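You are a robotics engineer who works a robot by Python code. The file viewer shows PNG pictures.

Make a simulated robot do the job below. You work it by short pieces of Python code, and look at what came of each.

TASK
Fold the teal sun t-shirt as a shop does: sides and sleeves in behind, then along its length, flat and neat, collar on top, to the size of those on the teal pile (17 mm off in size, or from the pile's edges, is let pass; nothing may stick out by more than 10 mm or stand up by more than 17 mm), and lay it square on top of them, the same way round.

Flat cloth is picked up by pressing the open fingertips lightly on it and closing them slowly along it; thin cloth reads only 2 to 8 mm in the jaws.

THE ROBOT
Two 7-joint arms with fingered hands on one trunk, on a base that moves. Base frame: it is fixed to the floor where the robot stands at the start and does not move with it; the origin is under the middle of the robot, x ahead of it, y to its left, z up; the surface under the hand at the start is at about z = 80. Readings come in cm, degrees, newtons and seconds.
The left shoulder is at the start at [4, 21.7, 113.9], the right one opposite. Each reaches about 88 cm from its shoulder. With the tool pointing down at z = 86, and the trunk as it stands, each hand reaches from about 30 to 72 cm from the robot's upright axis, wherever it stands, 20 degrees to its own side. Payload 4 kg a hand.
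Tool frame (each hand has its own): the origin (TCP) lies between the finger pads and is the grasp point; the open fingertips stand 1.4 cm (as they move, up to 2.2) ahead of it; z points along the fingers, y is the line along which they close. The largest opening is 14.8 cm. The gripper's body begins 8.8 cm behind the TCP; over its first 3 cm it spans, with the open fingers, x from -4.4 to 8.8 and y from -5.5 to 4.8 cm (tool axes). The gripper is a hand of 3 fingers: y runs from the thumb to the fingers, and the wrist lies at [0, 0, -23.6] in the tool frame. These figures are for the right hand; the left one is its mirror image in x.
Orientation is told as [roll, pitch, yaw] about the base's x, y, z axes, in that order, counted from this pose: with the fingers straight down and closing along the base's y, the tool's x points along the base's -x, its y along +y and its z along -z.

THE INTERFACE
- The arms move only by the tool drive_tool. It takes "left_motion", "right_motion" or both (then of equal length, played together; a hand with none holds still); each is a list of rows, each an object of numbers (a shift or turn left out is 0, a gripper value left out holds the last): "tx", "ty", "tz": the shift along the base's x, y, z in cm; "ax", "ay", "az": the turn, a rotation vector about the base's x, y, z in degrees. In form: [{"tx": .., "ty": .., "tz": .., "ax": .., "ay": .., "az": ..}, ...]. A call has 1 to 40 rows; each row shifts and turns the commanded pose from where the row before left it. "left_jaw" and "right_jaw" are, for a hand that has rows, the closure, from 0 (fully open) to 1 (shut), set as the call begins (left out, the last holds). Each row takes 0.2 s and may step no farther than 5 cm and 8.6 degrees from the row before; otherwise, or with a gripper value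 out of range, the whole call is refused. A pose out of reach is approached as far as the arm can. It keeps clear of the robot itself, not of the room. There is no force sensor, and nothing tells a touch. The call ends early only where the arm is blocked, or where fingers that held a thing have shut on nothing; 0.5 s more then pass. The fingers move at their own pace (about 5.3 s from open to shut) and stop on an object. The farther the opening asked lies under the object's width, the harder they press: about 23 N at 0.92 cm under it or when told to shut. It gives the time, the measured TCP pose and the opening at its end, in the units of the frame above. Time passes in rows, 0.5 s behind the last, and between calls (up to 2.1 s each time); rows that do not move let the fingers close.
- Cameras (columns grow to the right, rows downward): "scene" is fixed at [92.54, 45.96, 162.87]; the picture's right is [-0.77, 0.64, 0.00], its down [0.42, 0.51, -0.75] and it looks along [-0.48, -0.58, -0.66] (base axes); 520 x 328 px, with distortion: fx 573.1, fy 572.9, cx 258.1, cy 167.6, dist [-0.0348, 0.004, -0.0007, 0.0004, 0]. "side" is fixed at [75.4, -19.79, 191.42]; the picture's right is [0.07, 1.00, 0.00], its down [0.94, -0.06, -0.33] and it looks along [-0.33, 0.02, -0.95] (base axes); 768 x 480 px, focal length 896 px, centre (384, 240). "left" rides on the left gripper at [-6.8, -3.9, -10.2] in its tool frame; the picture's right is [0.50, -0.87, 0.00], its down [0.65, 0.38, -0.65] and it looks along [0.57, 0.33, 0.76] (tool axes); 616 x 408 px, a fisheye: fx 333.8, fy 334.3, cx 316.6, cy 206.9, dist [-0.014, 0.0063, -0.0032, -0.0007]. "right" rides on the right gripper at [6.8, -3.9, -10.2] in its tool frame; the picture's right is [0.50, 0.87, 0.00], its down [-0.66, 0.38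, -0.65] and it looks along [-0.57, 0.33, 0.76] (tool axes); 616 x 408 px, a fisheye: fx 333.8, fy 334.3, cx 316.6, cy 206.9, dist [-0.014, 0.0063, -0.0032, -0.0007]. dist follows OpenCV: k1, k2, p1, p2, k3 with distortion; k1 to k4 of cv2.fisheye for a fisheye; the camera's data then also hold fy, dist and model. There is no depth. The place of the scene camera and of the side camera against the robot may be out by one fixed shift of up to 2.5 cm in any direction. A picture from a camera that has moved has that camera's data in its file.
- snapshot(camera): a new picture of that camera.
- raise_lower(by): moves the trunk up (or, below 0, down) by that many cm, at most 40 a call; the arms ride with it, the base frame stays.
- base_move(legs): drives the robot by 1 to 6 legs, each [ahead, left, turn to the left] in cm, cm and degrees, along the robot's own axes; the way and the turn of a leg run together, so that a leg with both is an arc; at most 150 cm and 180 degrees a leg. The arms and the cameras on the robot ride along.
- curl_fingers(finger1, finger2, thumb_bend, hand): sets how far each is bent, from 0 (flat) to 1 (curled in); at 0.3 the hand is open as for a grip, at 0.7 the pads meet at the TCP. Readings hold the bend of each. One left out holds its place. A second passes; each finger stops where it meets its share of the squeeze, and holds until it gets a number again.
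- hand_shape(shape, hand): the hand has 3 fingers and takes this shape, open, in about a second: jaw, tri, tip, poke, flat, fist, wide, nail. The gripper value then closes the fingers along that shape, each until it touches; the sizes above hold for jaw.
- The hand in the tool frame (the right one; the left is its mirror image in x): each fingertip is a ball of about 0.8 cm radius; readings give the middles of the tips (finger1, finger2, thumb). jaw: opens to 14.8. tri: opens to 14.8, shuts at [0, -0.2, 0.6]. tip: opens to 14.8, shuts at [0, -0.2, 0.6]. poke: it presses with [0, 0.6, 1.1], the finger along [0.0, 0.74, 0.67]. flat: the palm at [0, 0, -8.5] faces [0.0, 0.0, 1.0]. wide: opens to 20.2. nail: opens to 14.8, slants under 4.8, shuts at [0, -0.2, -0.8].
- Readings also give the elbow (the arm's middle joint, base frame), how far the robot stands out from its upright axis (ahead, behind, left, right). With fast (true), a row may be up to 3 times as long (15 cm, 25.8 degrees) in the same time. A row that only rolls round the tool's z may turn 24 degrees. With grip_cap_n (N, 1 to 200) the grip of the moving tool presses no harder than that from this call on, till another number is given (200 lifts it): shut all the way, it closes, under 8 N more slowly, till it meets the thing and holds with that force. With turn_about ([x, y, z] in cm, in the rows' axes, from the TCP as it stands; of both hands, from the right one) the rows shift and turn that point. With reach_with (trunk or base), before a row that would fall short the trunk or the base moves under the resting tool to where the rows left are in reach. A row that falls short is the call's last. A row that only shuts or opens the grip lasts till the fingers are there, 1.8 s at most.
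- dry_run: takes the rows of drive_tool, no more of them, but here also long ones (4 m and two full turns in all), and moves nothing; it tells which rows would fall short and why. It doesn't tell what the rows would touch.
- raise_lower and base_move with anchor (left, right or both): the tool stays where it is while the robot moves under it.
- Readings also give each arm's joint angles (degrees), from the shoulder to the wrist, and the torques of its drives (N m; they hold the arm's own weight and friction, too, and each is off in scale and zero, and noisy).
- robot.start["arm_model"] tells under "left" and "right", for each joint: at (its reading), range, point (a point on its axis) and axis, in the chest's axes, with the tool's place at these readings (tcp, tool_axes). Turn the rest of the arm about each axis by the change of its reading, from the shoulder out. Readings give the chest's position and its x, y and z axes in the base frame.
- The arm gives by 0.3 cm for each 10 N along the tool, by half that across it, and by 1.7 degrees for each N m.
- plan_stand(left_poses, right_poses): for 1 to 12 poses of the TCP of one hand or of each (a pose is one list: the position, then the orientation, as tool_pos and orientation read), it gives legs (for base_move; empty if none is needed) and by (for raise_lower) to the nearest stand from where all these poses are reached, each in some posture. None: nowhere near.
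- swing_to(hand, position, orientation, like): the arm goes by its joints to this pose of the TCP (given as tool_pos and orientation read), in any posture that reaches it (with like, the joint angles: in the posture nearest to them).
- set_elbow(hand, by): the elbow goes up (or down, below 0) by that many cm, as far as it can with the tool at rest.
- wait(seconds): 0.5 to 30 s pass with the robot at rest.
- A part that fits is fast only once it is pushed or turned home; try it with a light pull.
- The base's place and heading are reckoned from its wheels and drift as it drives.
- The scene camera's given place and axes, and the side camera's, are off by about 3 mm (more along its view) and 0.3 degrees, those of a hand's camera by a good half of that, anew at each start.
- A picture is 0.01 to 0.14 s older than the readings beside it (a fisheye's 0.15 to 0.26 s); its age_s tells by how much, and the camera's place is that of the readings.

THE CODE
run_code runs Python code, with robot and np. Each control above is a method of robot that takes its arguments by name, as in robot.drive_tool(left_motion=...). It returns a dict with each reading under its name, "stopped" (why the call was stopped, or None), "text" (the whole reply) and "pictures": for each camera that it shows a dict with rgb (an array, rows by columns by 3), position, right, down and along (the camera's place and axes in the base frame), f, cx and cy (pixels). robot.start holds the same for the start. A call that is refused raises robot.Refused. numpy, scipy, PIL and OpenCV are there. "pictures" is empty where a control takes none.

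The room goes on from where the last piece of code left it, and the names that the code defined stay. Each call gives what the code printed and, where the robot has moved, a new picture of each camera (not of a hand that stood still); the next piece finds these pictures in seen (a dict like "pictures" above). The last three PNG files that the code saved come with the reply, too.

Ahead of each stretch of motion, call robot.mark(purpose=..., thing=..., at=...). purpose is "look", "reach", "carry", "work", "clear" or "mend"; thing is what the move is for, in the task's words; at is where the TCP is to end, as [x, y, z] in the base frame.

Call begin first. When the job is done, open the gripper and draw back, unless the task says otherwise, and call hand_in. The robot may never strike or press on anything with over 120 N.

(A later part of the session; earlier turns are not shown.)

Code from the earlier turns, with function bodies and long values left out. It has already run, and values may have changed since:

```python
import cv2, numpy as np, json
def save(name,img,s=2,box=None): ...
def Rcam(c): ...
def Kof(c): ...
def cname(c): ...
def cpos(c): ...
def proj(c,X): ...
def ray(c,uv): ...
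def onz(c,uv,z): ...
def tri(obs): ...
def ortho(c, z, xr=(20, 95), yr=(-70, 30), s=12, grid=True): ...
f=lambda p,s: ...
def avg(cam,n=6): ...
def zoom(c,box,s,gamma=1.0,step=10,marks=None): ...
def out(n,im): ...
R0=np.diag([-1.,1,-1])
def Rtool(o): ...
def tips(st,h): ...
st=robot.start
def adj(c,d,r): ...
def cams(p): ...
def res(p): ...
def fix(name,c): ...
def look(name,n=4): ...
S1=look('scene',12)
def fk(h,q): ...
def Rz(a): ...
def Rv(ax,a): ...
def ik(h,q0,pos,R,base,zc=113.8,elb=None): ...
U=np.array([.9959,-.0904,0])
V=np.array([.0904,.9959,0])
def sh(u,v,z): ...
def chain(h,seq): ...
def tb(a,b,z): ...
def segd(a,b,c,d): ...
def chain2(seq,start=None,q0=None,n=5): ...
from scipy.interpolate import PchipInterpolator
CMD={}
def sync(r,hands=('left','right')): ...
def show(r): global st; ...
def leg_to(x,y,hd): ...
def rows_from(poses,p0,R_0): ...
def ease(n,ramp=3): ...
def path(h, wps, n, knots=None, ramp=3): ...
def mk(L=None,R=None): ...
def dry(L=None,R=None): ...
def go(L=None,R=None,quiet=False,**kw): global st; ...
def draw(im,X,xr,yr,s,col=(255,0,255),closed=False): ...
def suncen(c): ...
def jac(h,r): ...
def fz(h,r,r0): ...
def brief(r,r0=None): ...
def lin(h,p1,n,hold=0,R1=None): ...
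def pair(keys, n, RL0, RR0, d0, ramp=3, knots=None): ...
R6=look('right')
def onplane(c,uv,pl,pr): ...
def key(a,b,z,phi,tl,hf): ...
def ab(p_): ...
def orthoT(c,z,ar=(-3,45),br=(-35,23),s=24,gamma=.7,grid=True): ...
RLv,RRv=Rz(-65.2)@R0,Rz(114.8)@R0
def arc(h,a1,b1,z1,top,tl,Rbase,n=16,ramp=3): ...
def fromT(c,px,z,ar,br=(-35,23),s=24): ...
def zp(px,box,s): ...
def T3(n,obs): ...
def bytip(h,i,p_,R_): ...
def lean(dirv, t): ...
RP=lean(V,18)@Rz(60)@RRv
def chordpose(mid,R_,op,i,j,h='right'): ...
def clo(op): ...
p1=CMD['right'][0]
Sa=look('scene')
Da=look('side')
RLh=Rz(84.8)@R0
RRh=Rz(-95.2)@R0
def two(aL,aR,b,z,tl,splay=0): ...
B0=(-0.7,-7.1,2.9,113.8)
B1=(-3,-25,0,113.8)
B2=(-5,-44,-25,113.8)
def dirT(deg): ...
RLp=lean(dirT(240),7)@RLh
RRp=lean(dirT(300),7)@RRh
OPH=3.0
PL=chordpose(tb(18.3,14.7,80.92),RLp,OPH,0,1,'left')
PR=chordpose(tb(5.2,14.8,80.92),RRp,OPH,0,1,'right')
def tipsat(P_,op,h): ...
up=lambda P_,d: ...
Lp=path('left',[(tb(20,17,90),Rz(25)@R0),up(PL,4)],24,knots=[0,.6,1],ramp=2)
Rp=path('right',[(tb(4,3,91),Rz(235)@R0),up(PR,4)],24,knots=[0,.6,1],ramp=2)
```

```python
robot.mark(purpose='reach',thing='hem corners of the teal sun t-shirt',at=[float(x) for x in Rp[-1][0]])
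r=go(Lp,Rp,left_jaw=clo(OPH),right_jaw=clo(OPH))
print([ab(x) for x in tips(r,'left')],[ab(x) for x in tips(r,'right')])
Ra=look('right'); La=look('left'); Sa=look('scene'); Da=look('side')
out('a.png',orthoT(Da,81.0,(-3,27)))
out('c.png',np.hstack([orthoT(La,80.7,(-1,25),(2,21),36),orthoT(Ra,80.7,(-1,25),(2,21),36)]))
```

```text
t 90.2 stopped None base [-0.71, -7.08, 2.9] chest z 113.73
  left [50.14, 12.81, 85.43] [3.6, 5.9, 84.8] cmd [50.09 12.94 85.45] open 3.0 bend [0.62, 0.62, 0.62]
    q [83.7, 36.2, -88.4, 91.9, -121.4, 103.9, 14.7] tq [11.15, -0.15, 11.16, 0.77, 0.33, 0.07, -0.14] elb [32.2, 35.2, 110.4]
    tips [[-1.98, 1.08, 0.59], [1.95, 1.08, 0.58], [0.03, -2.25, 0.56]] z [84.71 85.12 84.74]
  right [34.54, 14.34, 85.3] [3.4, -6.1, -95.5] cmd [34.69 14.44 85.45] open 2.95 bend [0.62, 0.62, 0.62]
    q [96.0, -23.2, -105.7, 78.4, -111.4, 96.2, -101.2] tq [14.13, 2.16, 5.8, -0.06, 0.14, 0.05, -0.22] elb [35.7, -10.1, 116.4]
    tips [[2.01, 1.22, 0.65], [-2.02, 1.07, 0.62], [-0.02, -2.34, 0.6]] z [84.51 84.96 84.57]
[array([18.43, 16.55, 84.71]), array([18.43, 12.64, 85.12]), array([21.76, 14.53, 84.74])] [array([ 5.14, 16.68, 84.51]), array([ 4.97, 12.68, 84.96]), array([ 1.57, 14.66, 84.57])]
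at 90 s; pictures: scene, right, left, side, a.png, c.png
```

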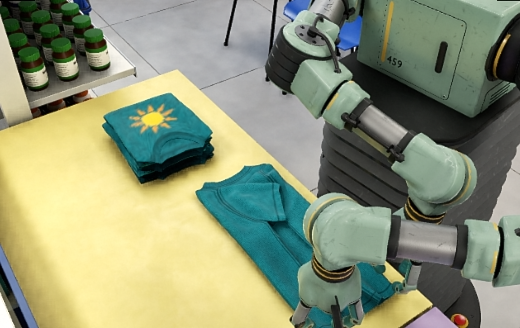

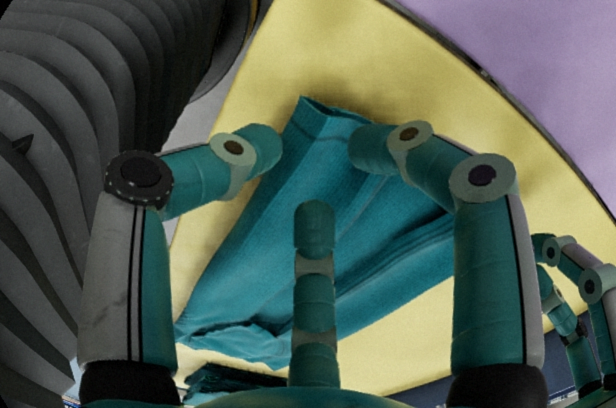

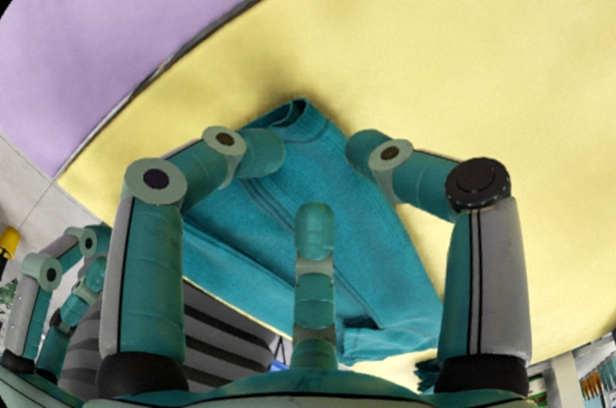

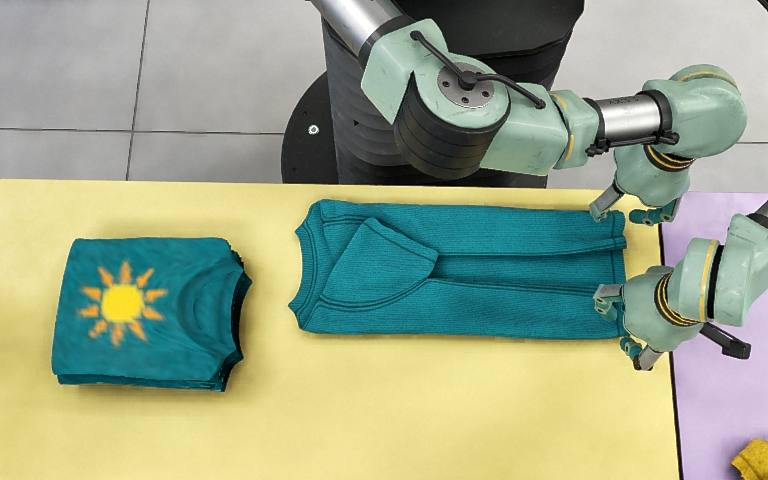

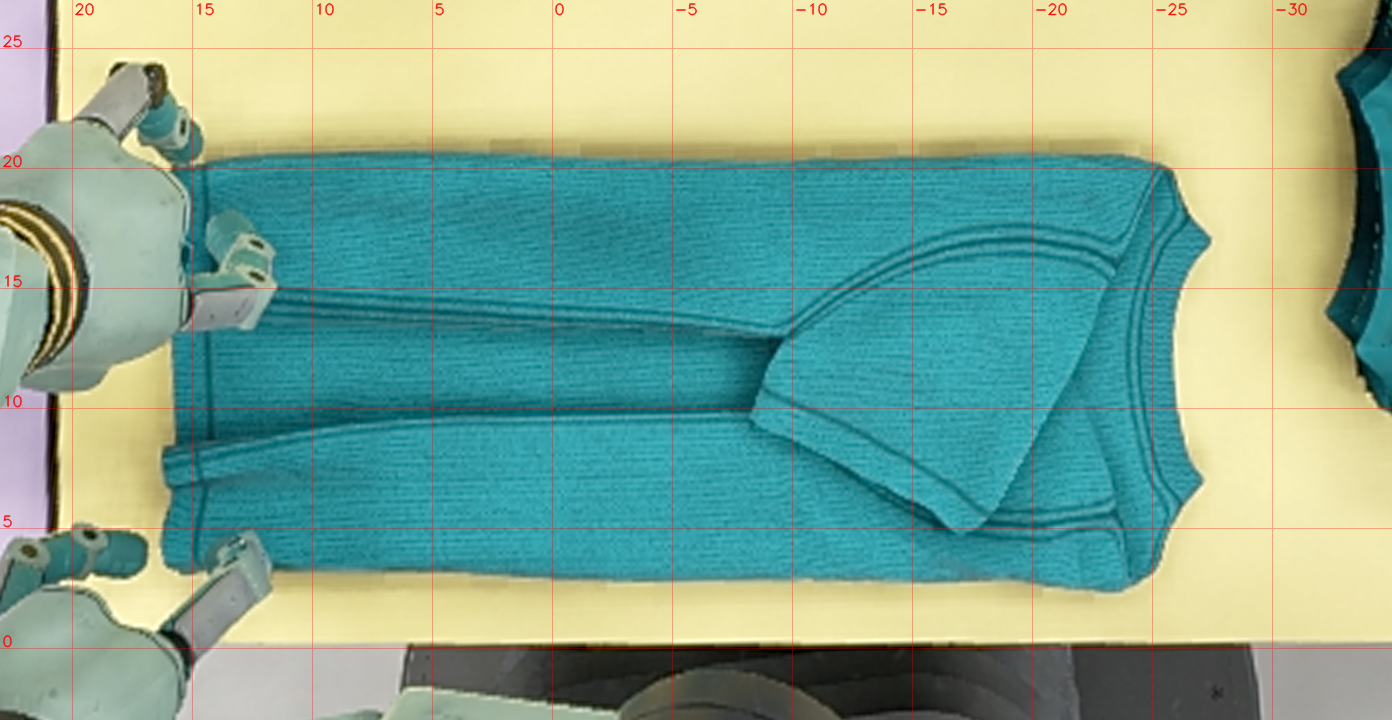

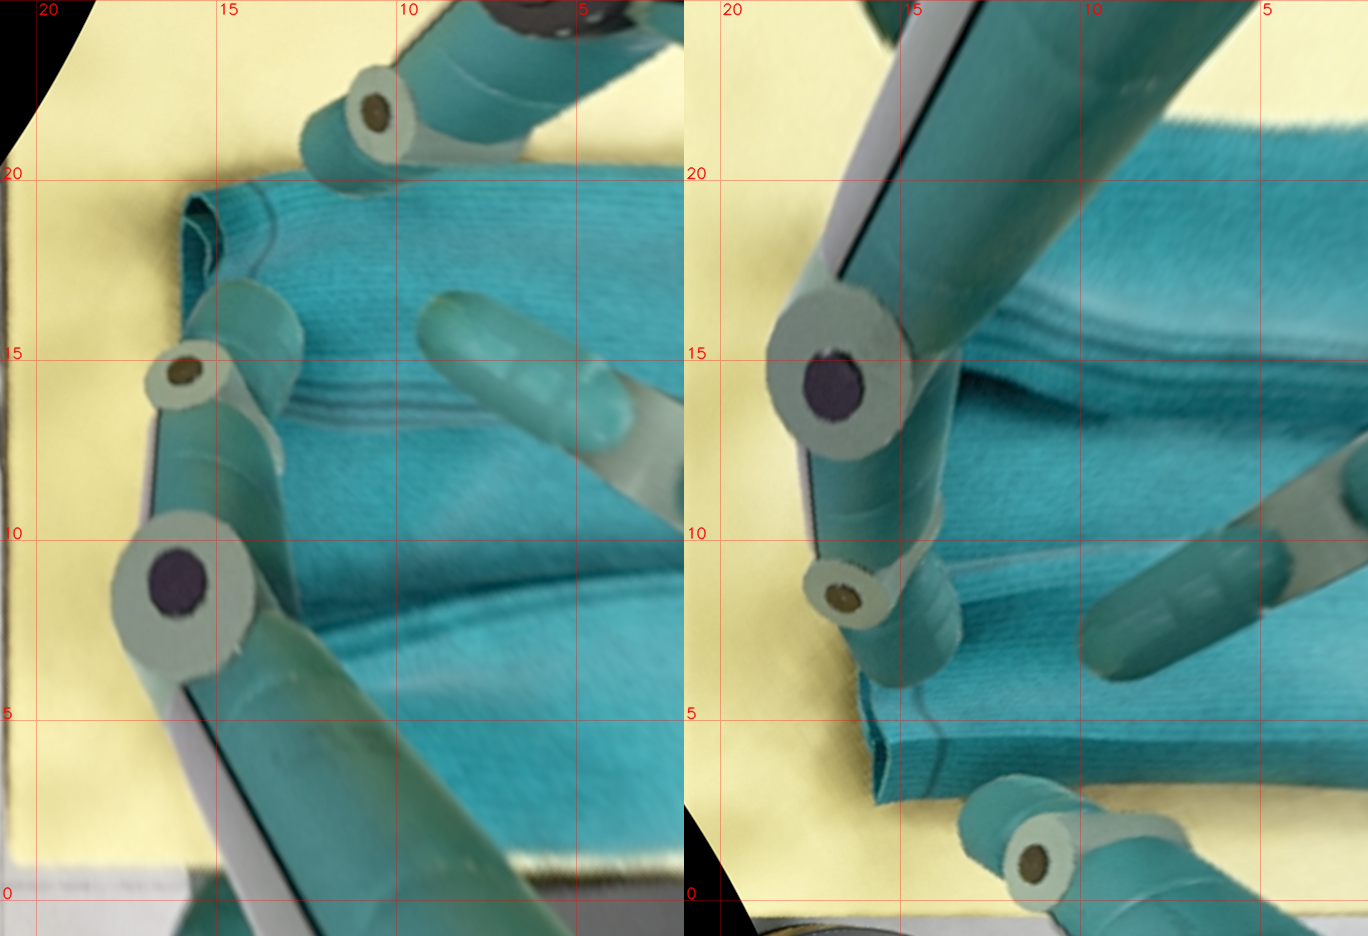

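```python
r0=st
PL2=(PL[0]+0.1*V-0.1*U+[0,0,-.05],PL[1]); PR2=(PR[0]+0.25*V+0.05*U,PR[1])
robot.mark(purpose='reach',thing='hem corners of the teal sun t-shirt',at=[float(x) for x in PR2[0]])
r=go(path('left',[PL2],6,ramp=2.5),path('right',[PR2],6,ramp=2.5),quiet=True); brief(r,r0)
print([ab(x) for x in tips(r,'left')],[ab(x) for x in tips(r,'right')])
La=look('left',2); Ra=look('right',2)
robot.mark(purpose='work',thing='pinch the hem corners of the teal sun t-shirt',at=[float(x) for x in PR2[0]])
r=go(lin('left',PL2[0]-.5*V-.45*U+[0,0,.02],5,3),lin('right',PR2[0]-.5*V+.45*U+[0,0,.02],5,3),left_jaw=1,right_jaw=1,quiet=True); show(r); brief(r,r0)
Lb=look('left',2); Rb=look('right',2)
out('a.png',np.vstack([np.hstack([zoom(La,(180,60,460,260),3,.55,0),zoom(Ra,(180,60,460,260),3,.55,0)]),np.hstack([zoom(Lb,(180,60,460,260),3,.55,0),zoom(Rb,(180,60,460,260),3,.55,0)])]))
Da=look('side'); out('b.png',orthoT(Da,81.0,(-3,27)))
```

```text
left [50.07, 12.83, 81.65] cmd z 81.40 [3.3, 5.9, 84.7] open 3.08 tipz [0.59 0.58 0.62] F [ 2.12 -3.37  4.52]
  right [34.57, 14.58, 81.71] cmd z 81.45 [3.4, -5.9, -95.5] open 3.02 tipz [0.65 0.62 0.6 ] F [ 1.67 -2.97 10.49]
[array([18.37, 16.57, 80.92]), array([18.36, 12.66, 81.34]), array([21.7 , 14.59, 80.9 ])] [array([ 5.15, 16.93, 80.93]), array([ 4.97, 12.92, 81.37]), array([ 1.58, 14.91, 80.98])]
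t 94.1 stopped None base [-0.71, -7.08, 2.9] chest z 113.9
  left [49.54, 12.4, 81.67] [3.5, 5.9, 84.8] cmd [49.5  12.59 81.42] open 0.0 bend [0.69, 0.69, 0.7]
    q [79.4, 35.7, -89.1, 91.7, -123.1, 99.7, 16.9] tq [8.44, 0.86, 8.42, 0.81, 0.33, -0.06, -0.2] elb [32.0, 34.9, 108.2]
    tips [[-0.66, 0.7, 0.69], [0.99, 0.63, 0.53], [-0.04, -0.65, 0.78]] z [80.96 81.28 80.85]
  right [34.92, 14.18, 81.66] [3.3, -5.8, -95.4] cmd [35.17 14.14 81.47] open 0.2 bend [0.69, 0.69, 0.7]
    q [87.9, -22.3, -104.9, 76.5, -120.6, 99.0, -103.1] tq [12.45, 0.43, 3.13, -0.1, -0.13, 0.17, -0.22] elb [36.0, -10.5, 112.0]
    tips [[0.6, 0.69, 0.57], [-1.14, 0.66, 0.28], [-0.03, -0.54, 0.67]] z [81.07 81.53 80.97]
  left [49.54, 12.4, 81.67] cmd z 81.42 [3.5, 5.9, 84.8] open 0.0 tipz [0.69 0.53 0.78] F [ 1.35 -1.81  5.41]
  right [34.92, 14.18, 81.66] cmd z 81.47 [3.3, -5.8, -95.4] open 0.2 tipz [0.57 0.28 0.67] F [ 0.28 -1.4   7.45]
at 94 s; pictures: scene, right, left, side, a.png, b.png
```

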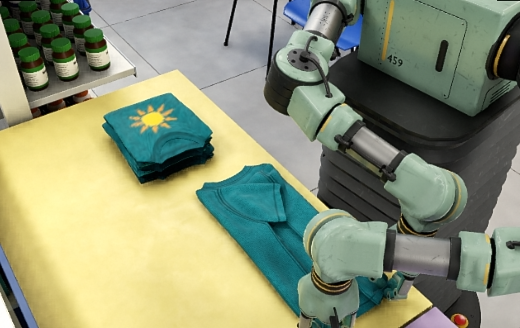

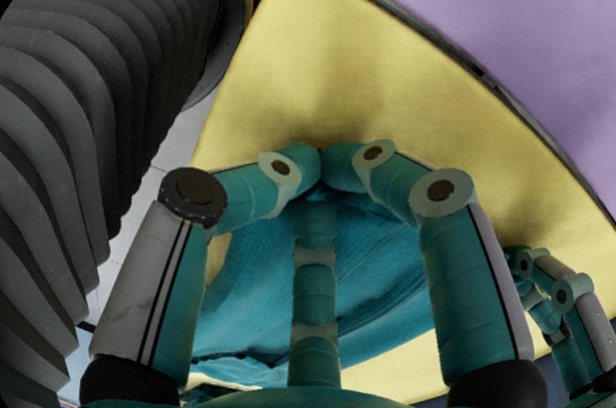

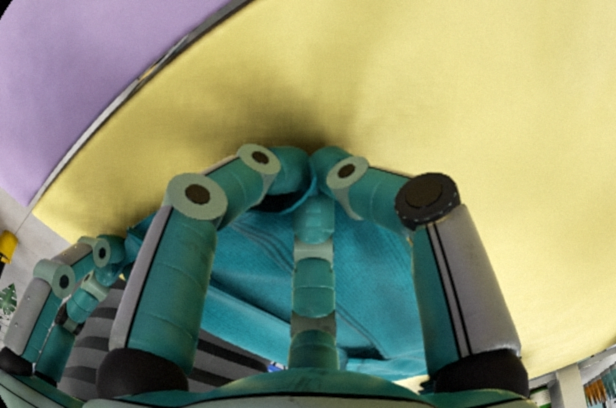

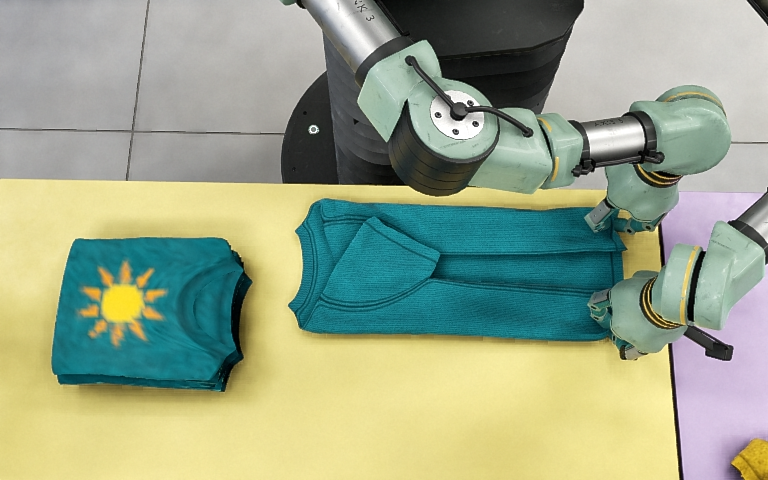

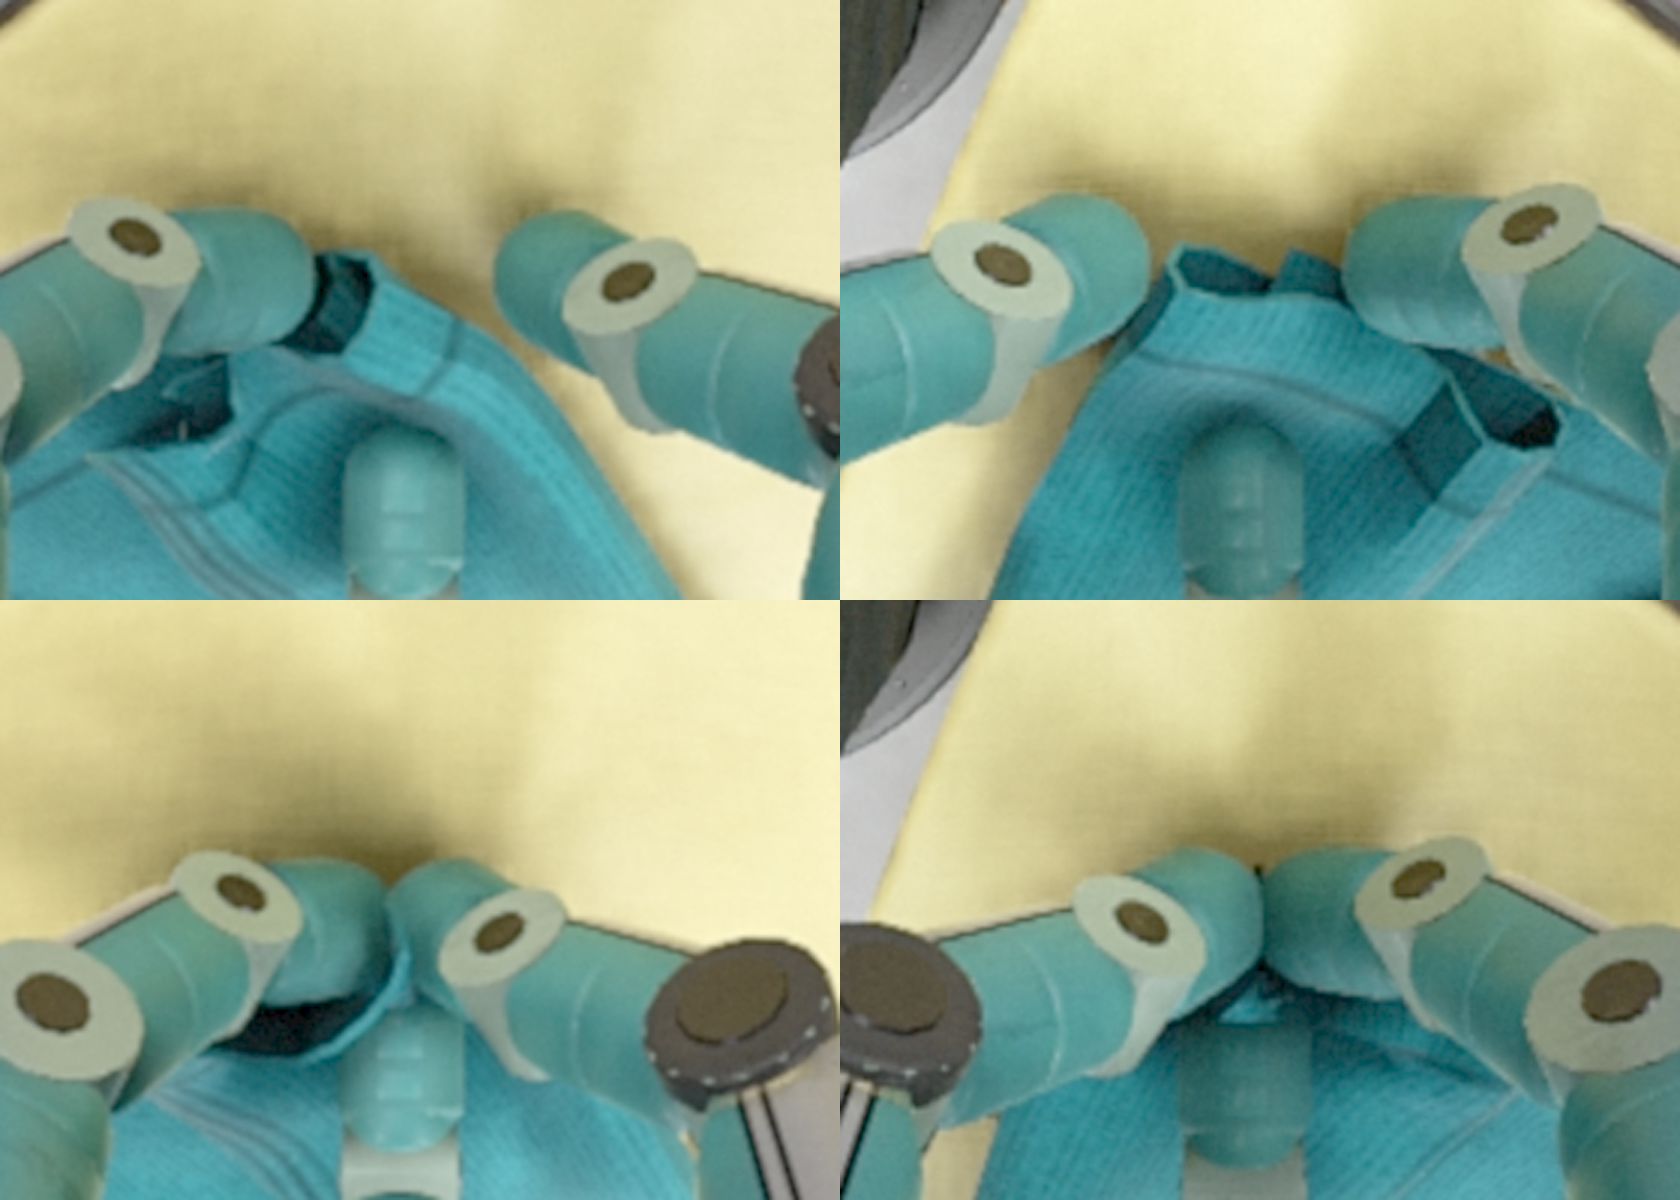

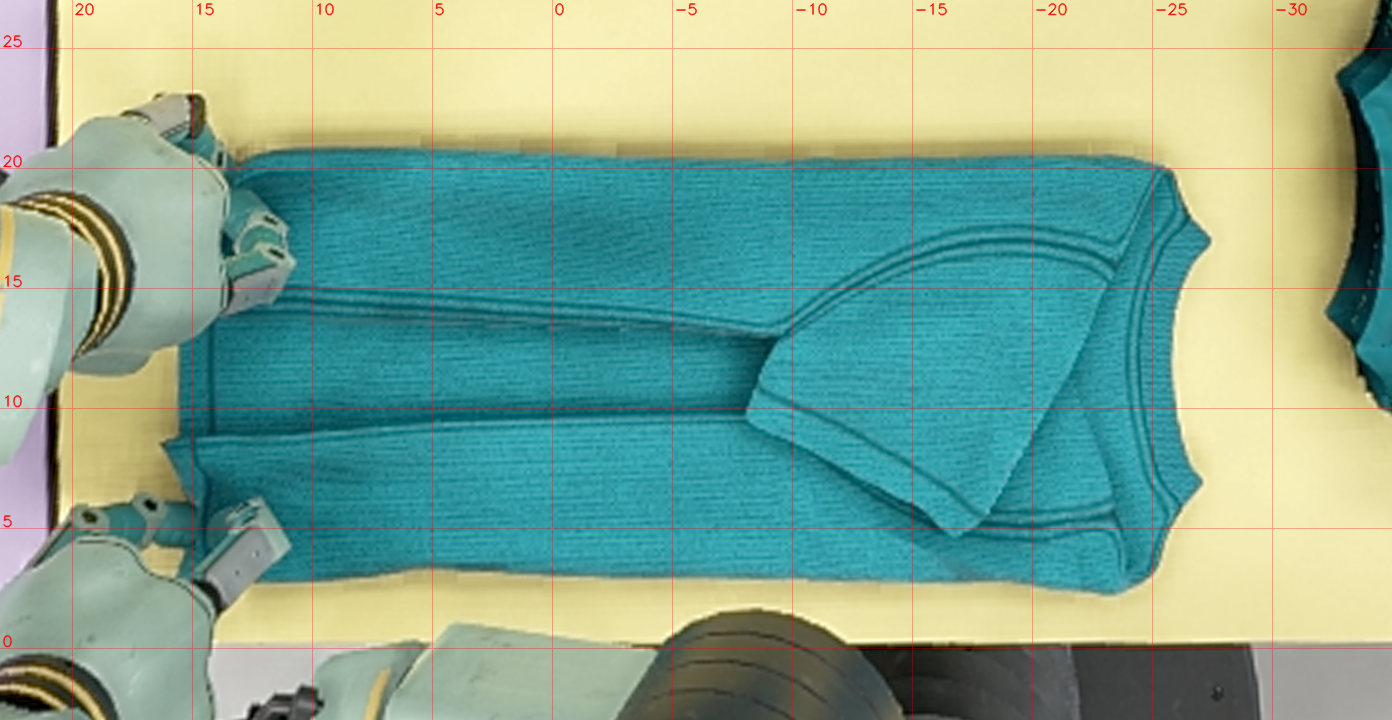

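```python
aL,bL,zL=ab(CMD['left'][0]); aR,bR,zR=ab(CMD['right'][0]); print(aL,bL,aR,bR)
def halfarc(th0,th1,tl0,tl1,n,da0=0,da1=0,ramp=2.5,bc=-5.0,rh=17.3,dz1=0,db0=0):
    Lp=[];Rp=[]
    for s in ease(n,ramp):
        th=np.radians(th0+(th1-th0)*s); Q=lean(V,tl0+(tl1-tl0)*s); da=da0+(da1-da0)*s
        z=81.45+rh*np.sin(th)+dz1*s
        Lp.append((tb(aL+da,bc+(bL-bc)*np.cos(th)+db0*(1-s),z),Q@RLp)); Rp.append((tb(aR+da,bc+(bR-bc)*np.cos(th)+db0*(1-s),z),Q@RRp))
    return Lp,Rp
Lp,Rp=halfarc(0,63,0,15,13,0,.4)
res_=robot.dry_run(**mk(Lp,Rp))['text']; print(res_[:300])
if res_.startswith('every row'):
    robot.mark(purpose='work',thing='fold the teal sun t-shirt along its length',at=[float(x) for x in Rp[-1][0]])
    r=go(Lp,Rp)
    Sa=look('scene'); out('b.png',zoom(Sa,(165,140,425,328),5.5,.65,20))
```

```text
18.934216340843705 14.359188863710918 4.515526735607586 14.609719094910776
every row is in reach
left fingertips at the last pose, as now bent (base frame): [[48.4, 2.7, 96.3], [48.3, 1.0, 96.2], [49.5, 1.9, 96.1]]
right fingertips at the last pose, as now bent (base frame): [[35.3, 4.0, 96.3], [35.0, 2.2, 96.3], [34.0, 3.4, 96.1]]
t 97.2 stopped None base [-0.71, -7.08, 2.9] chest z 113.81
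  left [48.97, 1.85, 96.84] [3.7, -9.0, 84.9] cmd [48.95  2.03 96.86] open 0.0 bend [0.69, 0.69, 0.7]
    q [101.1, 15.2, -94.8, 88.2, -121.9, 121.6, 23.0] tq [11.55, 0.66, 11.01, -1.17, 0.15, 0.04, -0.12] elb [37.2, 23.0, 120.6]
    tips [[-0.66, 0.7, 0.69], [0.99, 0.63, 0.53], [0.04, -0.64, 0.71]] z [96.31 96.2  96.09]
  right [34.48, 3.23, 96.74] [3.2, 8.8, -95.3] cmd [34.6   3.44 96.86] open 0.11 bend [0.69, 0.69, 0.7]
    q [99.9, 5.0, -87.6, 114.8, -117.6, 99.4, -91.7] tq [14.0, 1.08, 5.85, -0.06, 0.0, -0.19, -0.29] elb [40.3, -27.1, 120.3]
    tips [[0.6, 0.64, 0.69], [-1.14, 0.66, 0.28], [-0.05, -0.63, 0.72]] z [96.19 96.33 95.99]
at 97 s; pictures: scene, right, left, side, b.png
```

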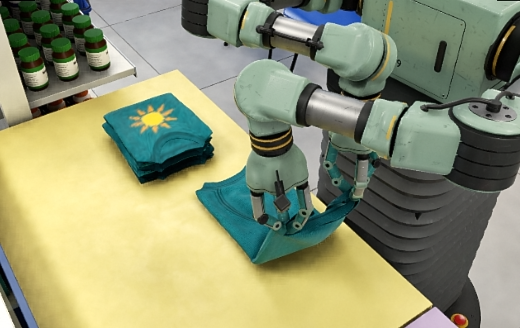

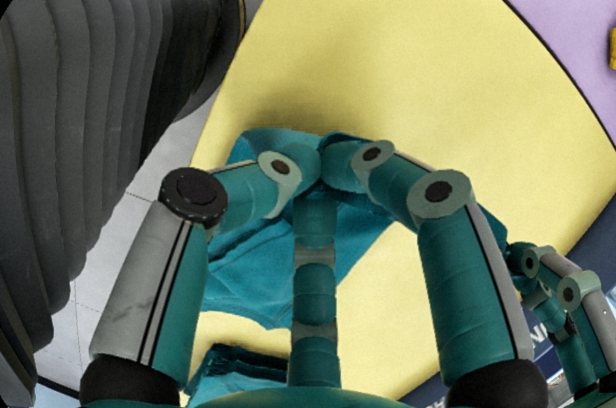

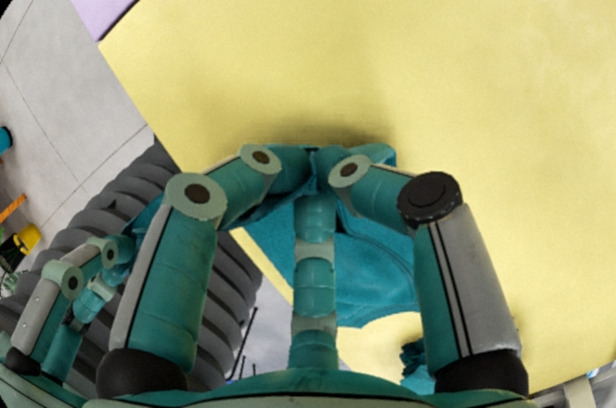

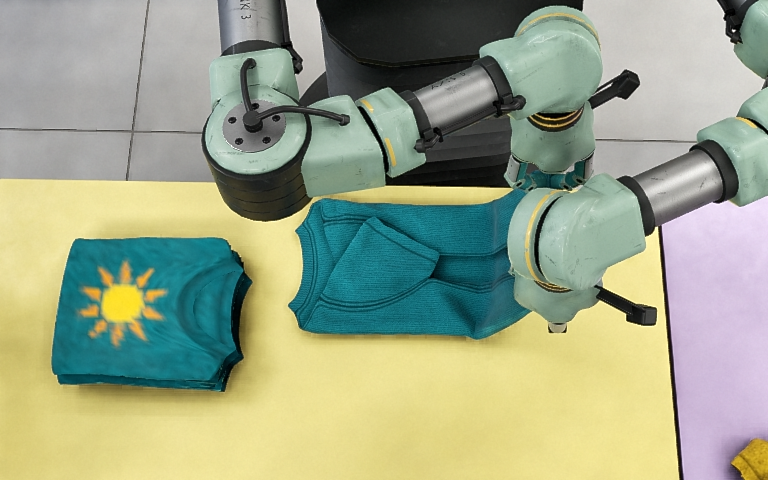

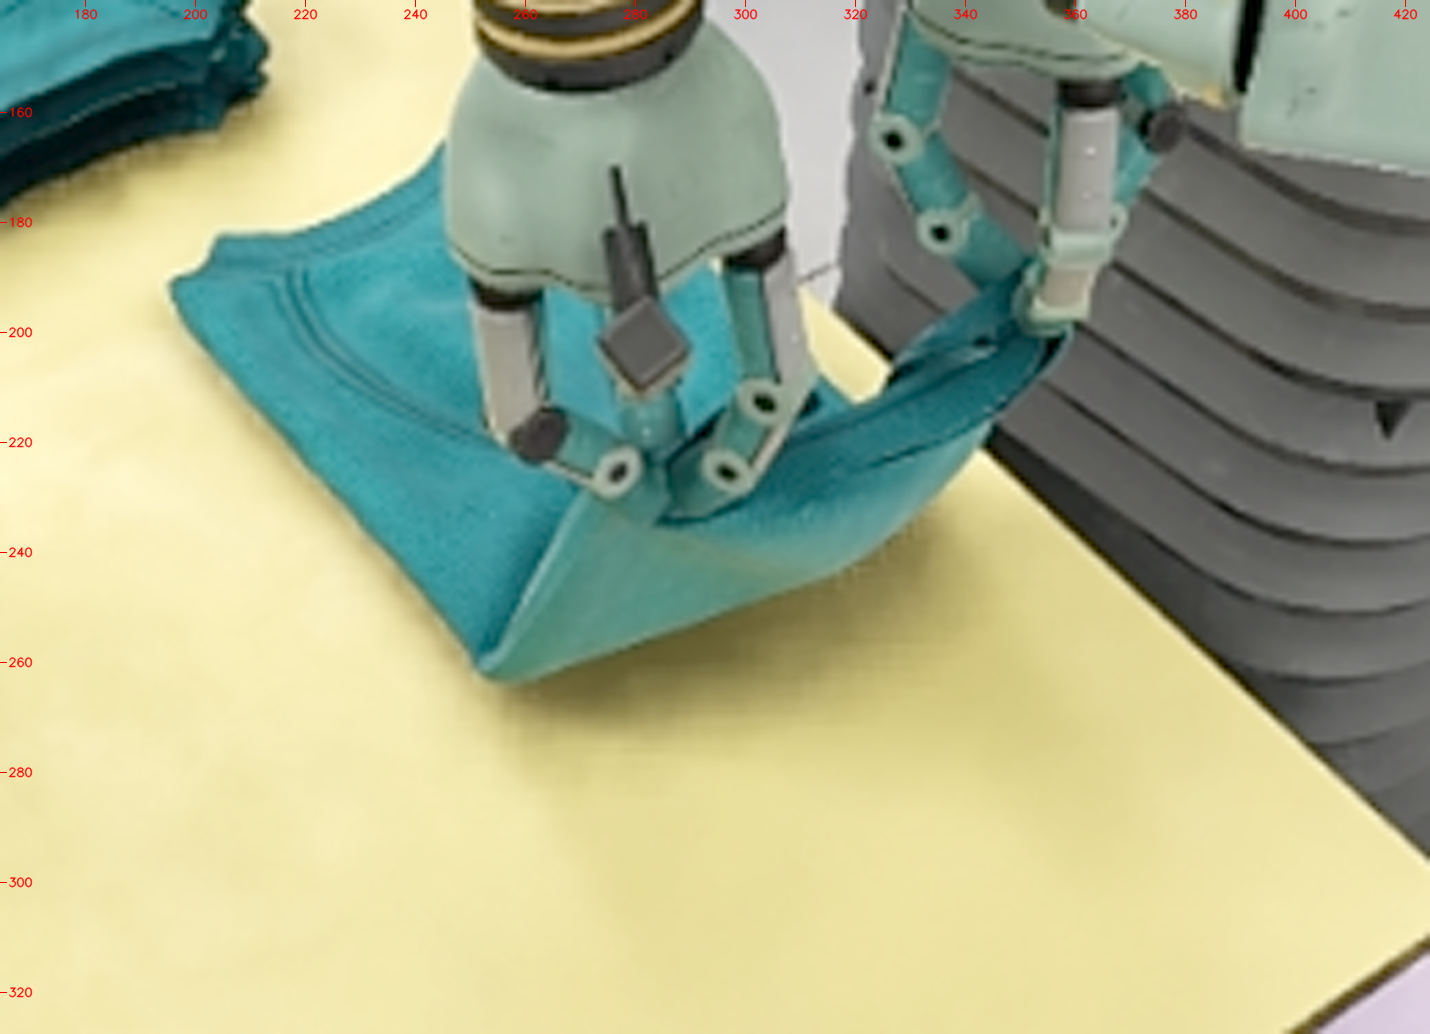

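```python
b_=st['robot x, y, heading']; tgt=np.array([b_[0],b_[1],0])-17.0*V-0.8*U
leg=leg_to(tgt[0],tgt[1],b_[2]); print(leg)
robot.mark(purpose='work',thing='fold the teal sun t-shirt along its length',at=[float(x) for x in CMD['right'][0]-17*V-.8*U])
r=robot.base_move(legs=[leg]); sync(r); show(r)
print(ab(CMD['left'][0]),ab(CMD['right'][0]))
Sa=look('scene'); Da=look('side')
T=np.vstack([tips(st,'left'),tips(st,'right')])
out('b.png',zoom(Sa,(165,90,385,280),6,.65,20,T)); out('a.png',zoom(Da,(250,100,560,360),4.5,.65,20,T))
```

```text
[-3.18, -16.72, 0.0]
t 99.7 stopped None base [-3.19, -24.33, 2.9] chest z 113.81
  left [46.66, -15.1, 96.83] [3.7, -9.0, 85.1] cmd [ 46.66 -15.1   96.83] open 0.0 bend [0.69, 0.69, 0.7]
    q [101.1, 15.1, -94.8, 88.2, -121.9, 121.5, 23.0] tq [11.02, 0.23, 10.92, -1.51, 0.26, 0.09, -0.14] elb [34.7, 6.0, 120.6]
    tips [[-0.66, 0.7, 0.69], [0.99, 0.63, 0.53], [0.04, -0.64, 0.71]] z [96.3  96.19 96.08]
  right [32.13, -13.7, 96.71] [3.2, 8.7, -95.1] cmd [ 32.13 -13.7   96.71] open 0.11 bend [0.69, 0.69, 0.7]
    q [99.9, 4.9, -87.7, 114.8, -117.5, 99.4, -91.7] tq [14.56, 0.6, 6.34, -0.69, 0.03, -0.07, -0.2] elb [38.1, -44.0, 120.3]
    tips [[0.6, 0.64, 0.69], [-1.14, 0.66, 0.28], [-0.05, -0.63, 0.72]] z [96.16 96.3  95.96]
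[ 18.6  -13.47  96.83] [  4.01 -13.39  96.71]
at 100 s; pictures: scene, right, left, side, b.png, a.png
```

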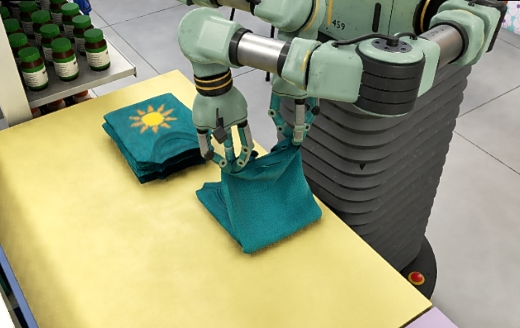

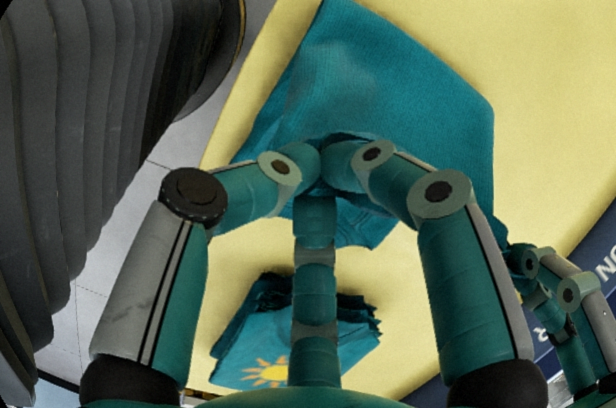

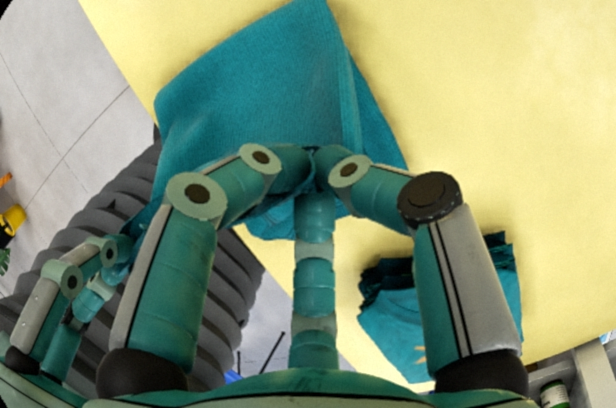

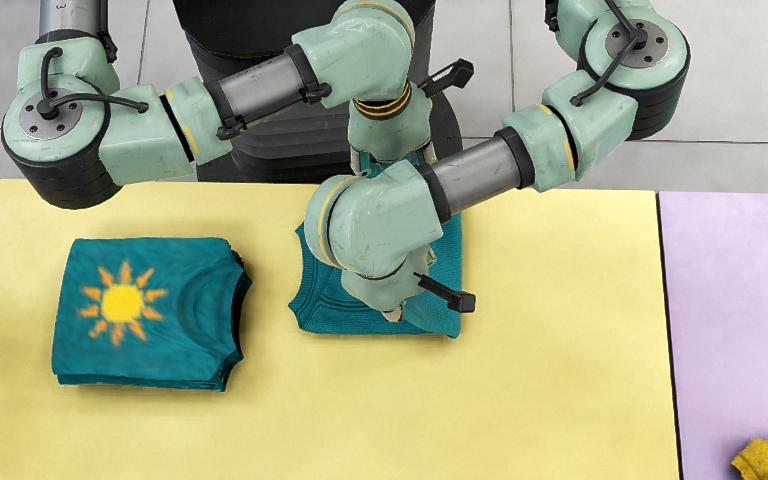

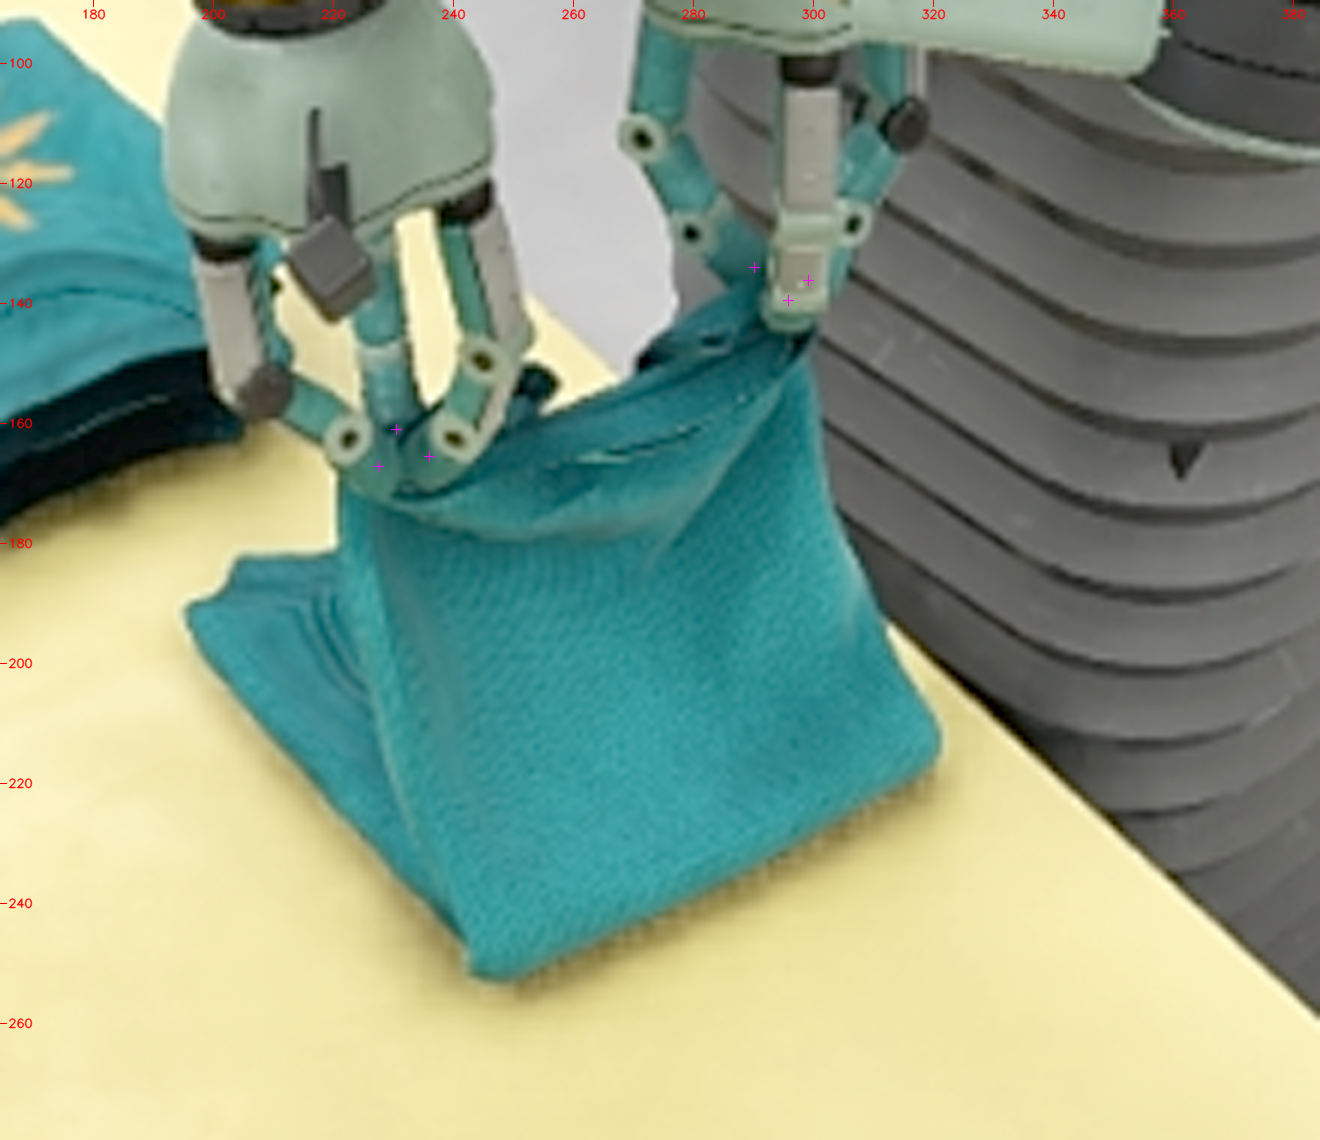

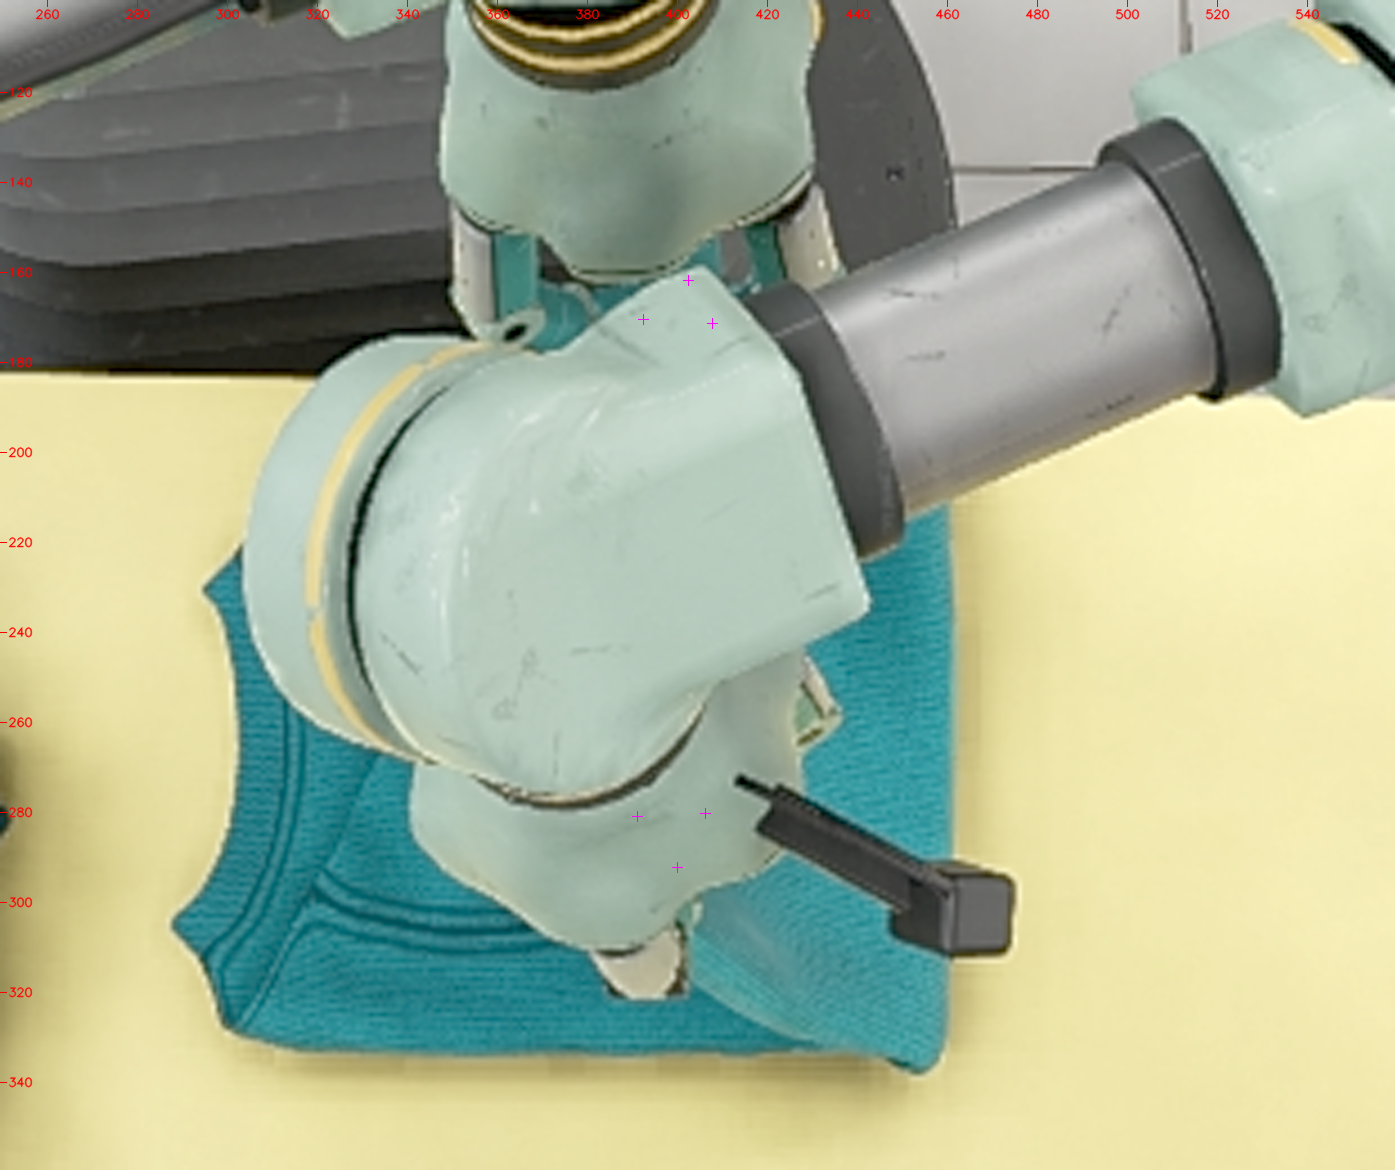

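```python
def halfdown(n=13,bend=-23.9,zend=84.5,tl=43):
    Lp=[];Rp=[]; l0=ab(CMD['left'][0]); r0_=ab(CMD['right'][0])
    K=PchipInterpolator([0,.45,.8,1],np.array([[0,96.8],[.58,92.3],[.91,87.2],[1,zend]]))
    for s in ease(n,2.5):
        w,z=K(min(s,1)); Q=lean(V,15+(tl-15)*s)
        Lp.append((tb(l0[0]+(18.9-l0[0])*s,l0[1]+(bend-l0[1])*w,z),Q@RLp)); Rp.append((tb(r0_[0]+(4.5-r0_[0])*s,r0_[1]+(bend-r0_[1])*w,z),Q@RRp))
    return Lp,Rp
Lp,Rp=halfdown()
res_=robot.dry_run(**mk(Lp,Rp))['text']; print(res_[:500])
if res_.startswith('every row'):
    robot.mark(purpose='work',thing='fold the teal sun t-shirt along its length',at=[float(x) for x in Rp[-1][0]])
    r=go(Lp,Rp)
    Sa=look('scene'); Da=look('side'); La=look('left'); Ra=look('right')
    out('b.png',zoom(Sa,(165,110,345,270),7,.65,20)); out('a.png',orthoT(Da,81.5,(-3,27),(-36,5),32))
    out('c.png',np.vstack([zoom(Ra,(60,0,540,260),2.6,.6,50),zoom(La,(60,0,540,260),2.6,.6,50)]))
```

```text
every row is in reach
left fingertips at the last pose, as now bent (base frame): [[45.4, -24.5, 84.4], [45.3, -26.0, 83.5], [46.7, -25.1, 83.9]]
right fingertips at the last pose, as now bent (base frame): [[32.5, -23.3, 84.4], [32.3, -25.0, 83.6], [31.2, -23.7, 83.9]]
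t 103.5 stopped None base [-3.19, -24.33, 2.9] chest z 113.81
  left [46.01, -25.48, 84.43] [3.5, -36.9, 84.8] cmd [ 46.01 -25.51  84.5 ] open 0.0 bend [0.69, 0.69, 0.7]
    q [91.9, -21.1, -119.2, 55.3, -128.4, 127.3, 20.9] tq [10.86, 0.53, 7.38, -2.38, 0.1, 0.15, -0.13] elb [33.7, -16.4, 113.5]
    tips [[-0.66, 0.7, 0.69], [0.99, 0.63, 0.53], [0.04, -0.64, 0.71]] z [84.31 83.44 83.81]
  right [31.66, -24.18, 84.47] [3.2, 37.0, -95.5] cmd [ 31.67 -24.21  84.5 ] open 0.1 bend [0.69, 0.69, 0.7]
    q [70.0, 40.7, -91.3, 138.6, -144.9, 67.9, -87.1] tq [11.62, 1.15, 5.27, 2.78, -0.11, -0.45, -0.16] elb [31.0, -65.8, 103.7]
    tips [[0.6, 0.64, 0.69], [-1.14, 0.66, 0.28], [-0.05, -0.63, 0.72]] z [84.31 83.59 83.84]
at 104 s; pictures: scene, right, left, side, b.png, a.png, c.png
```

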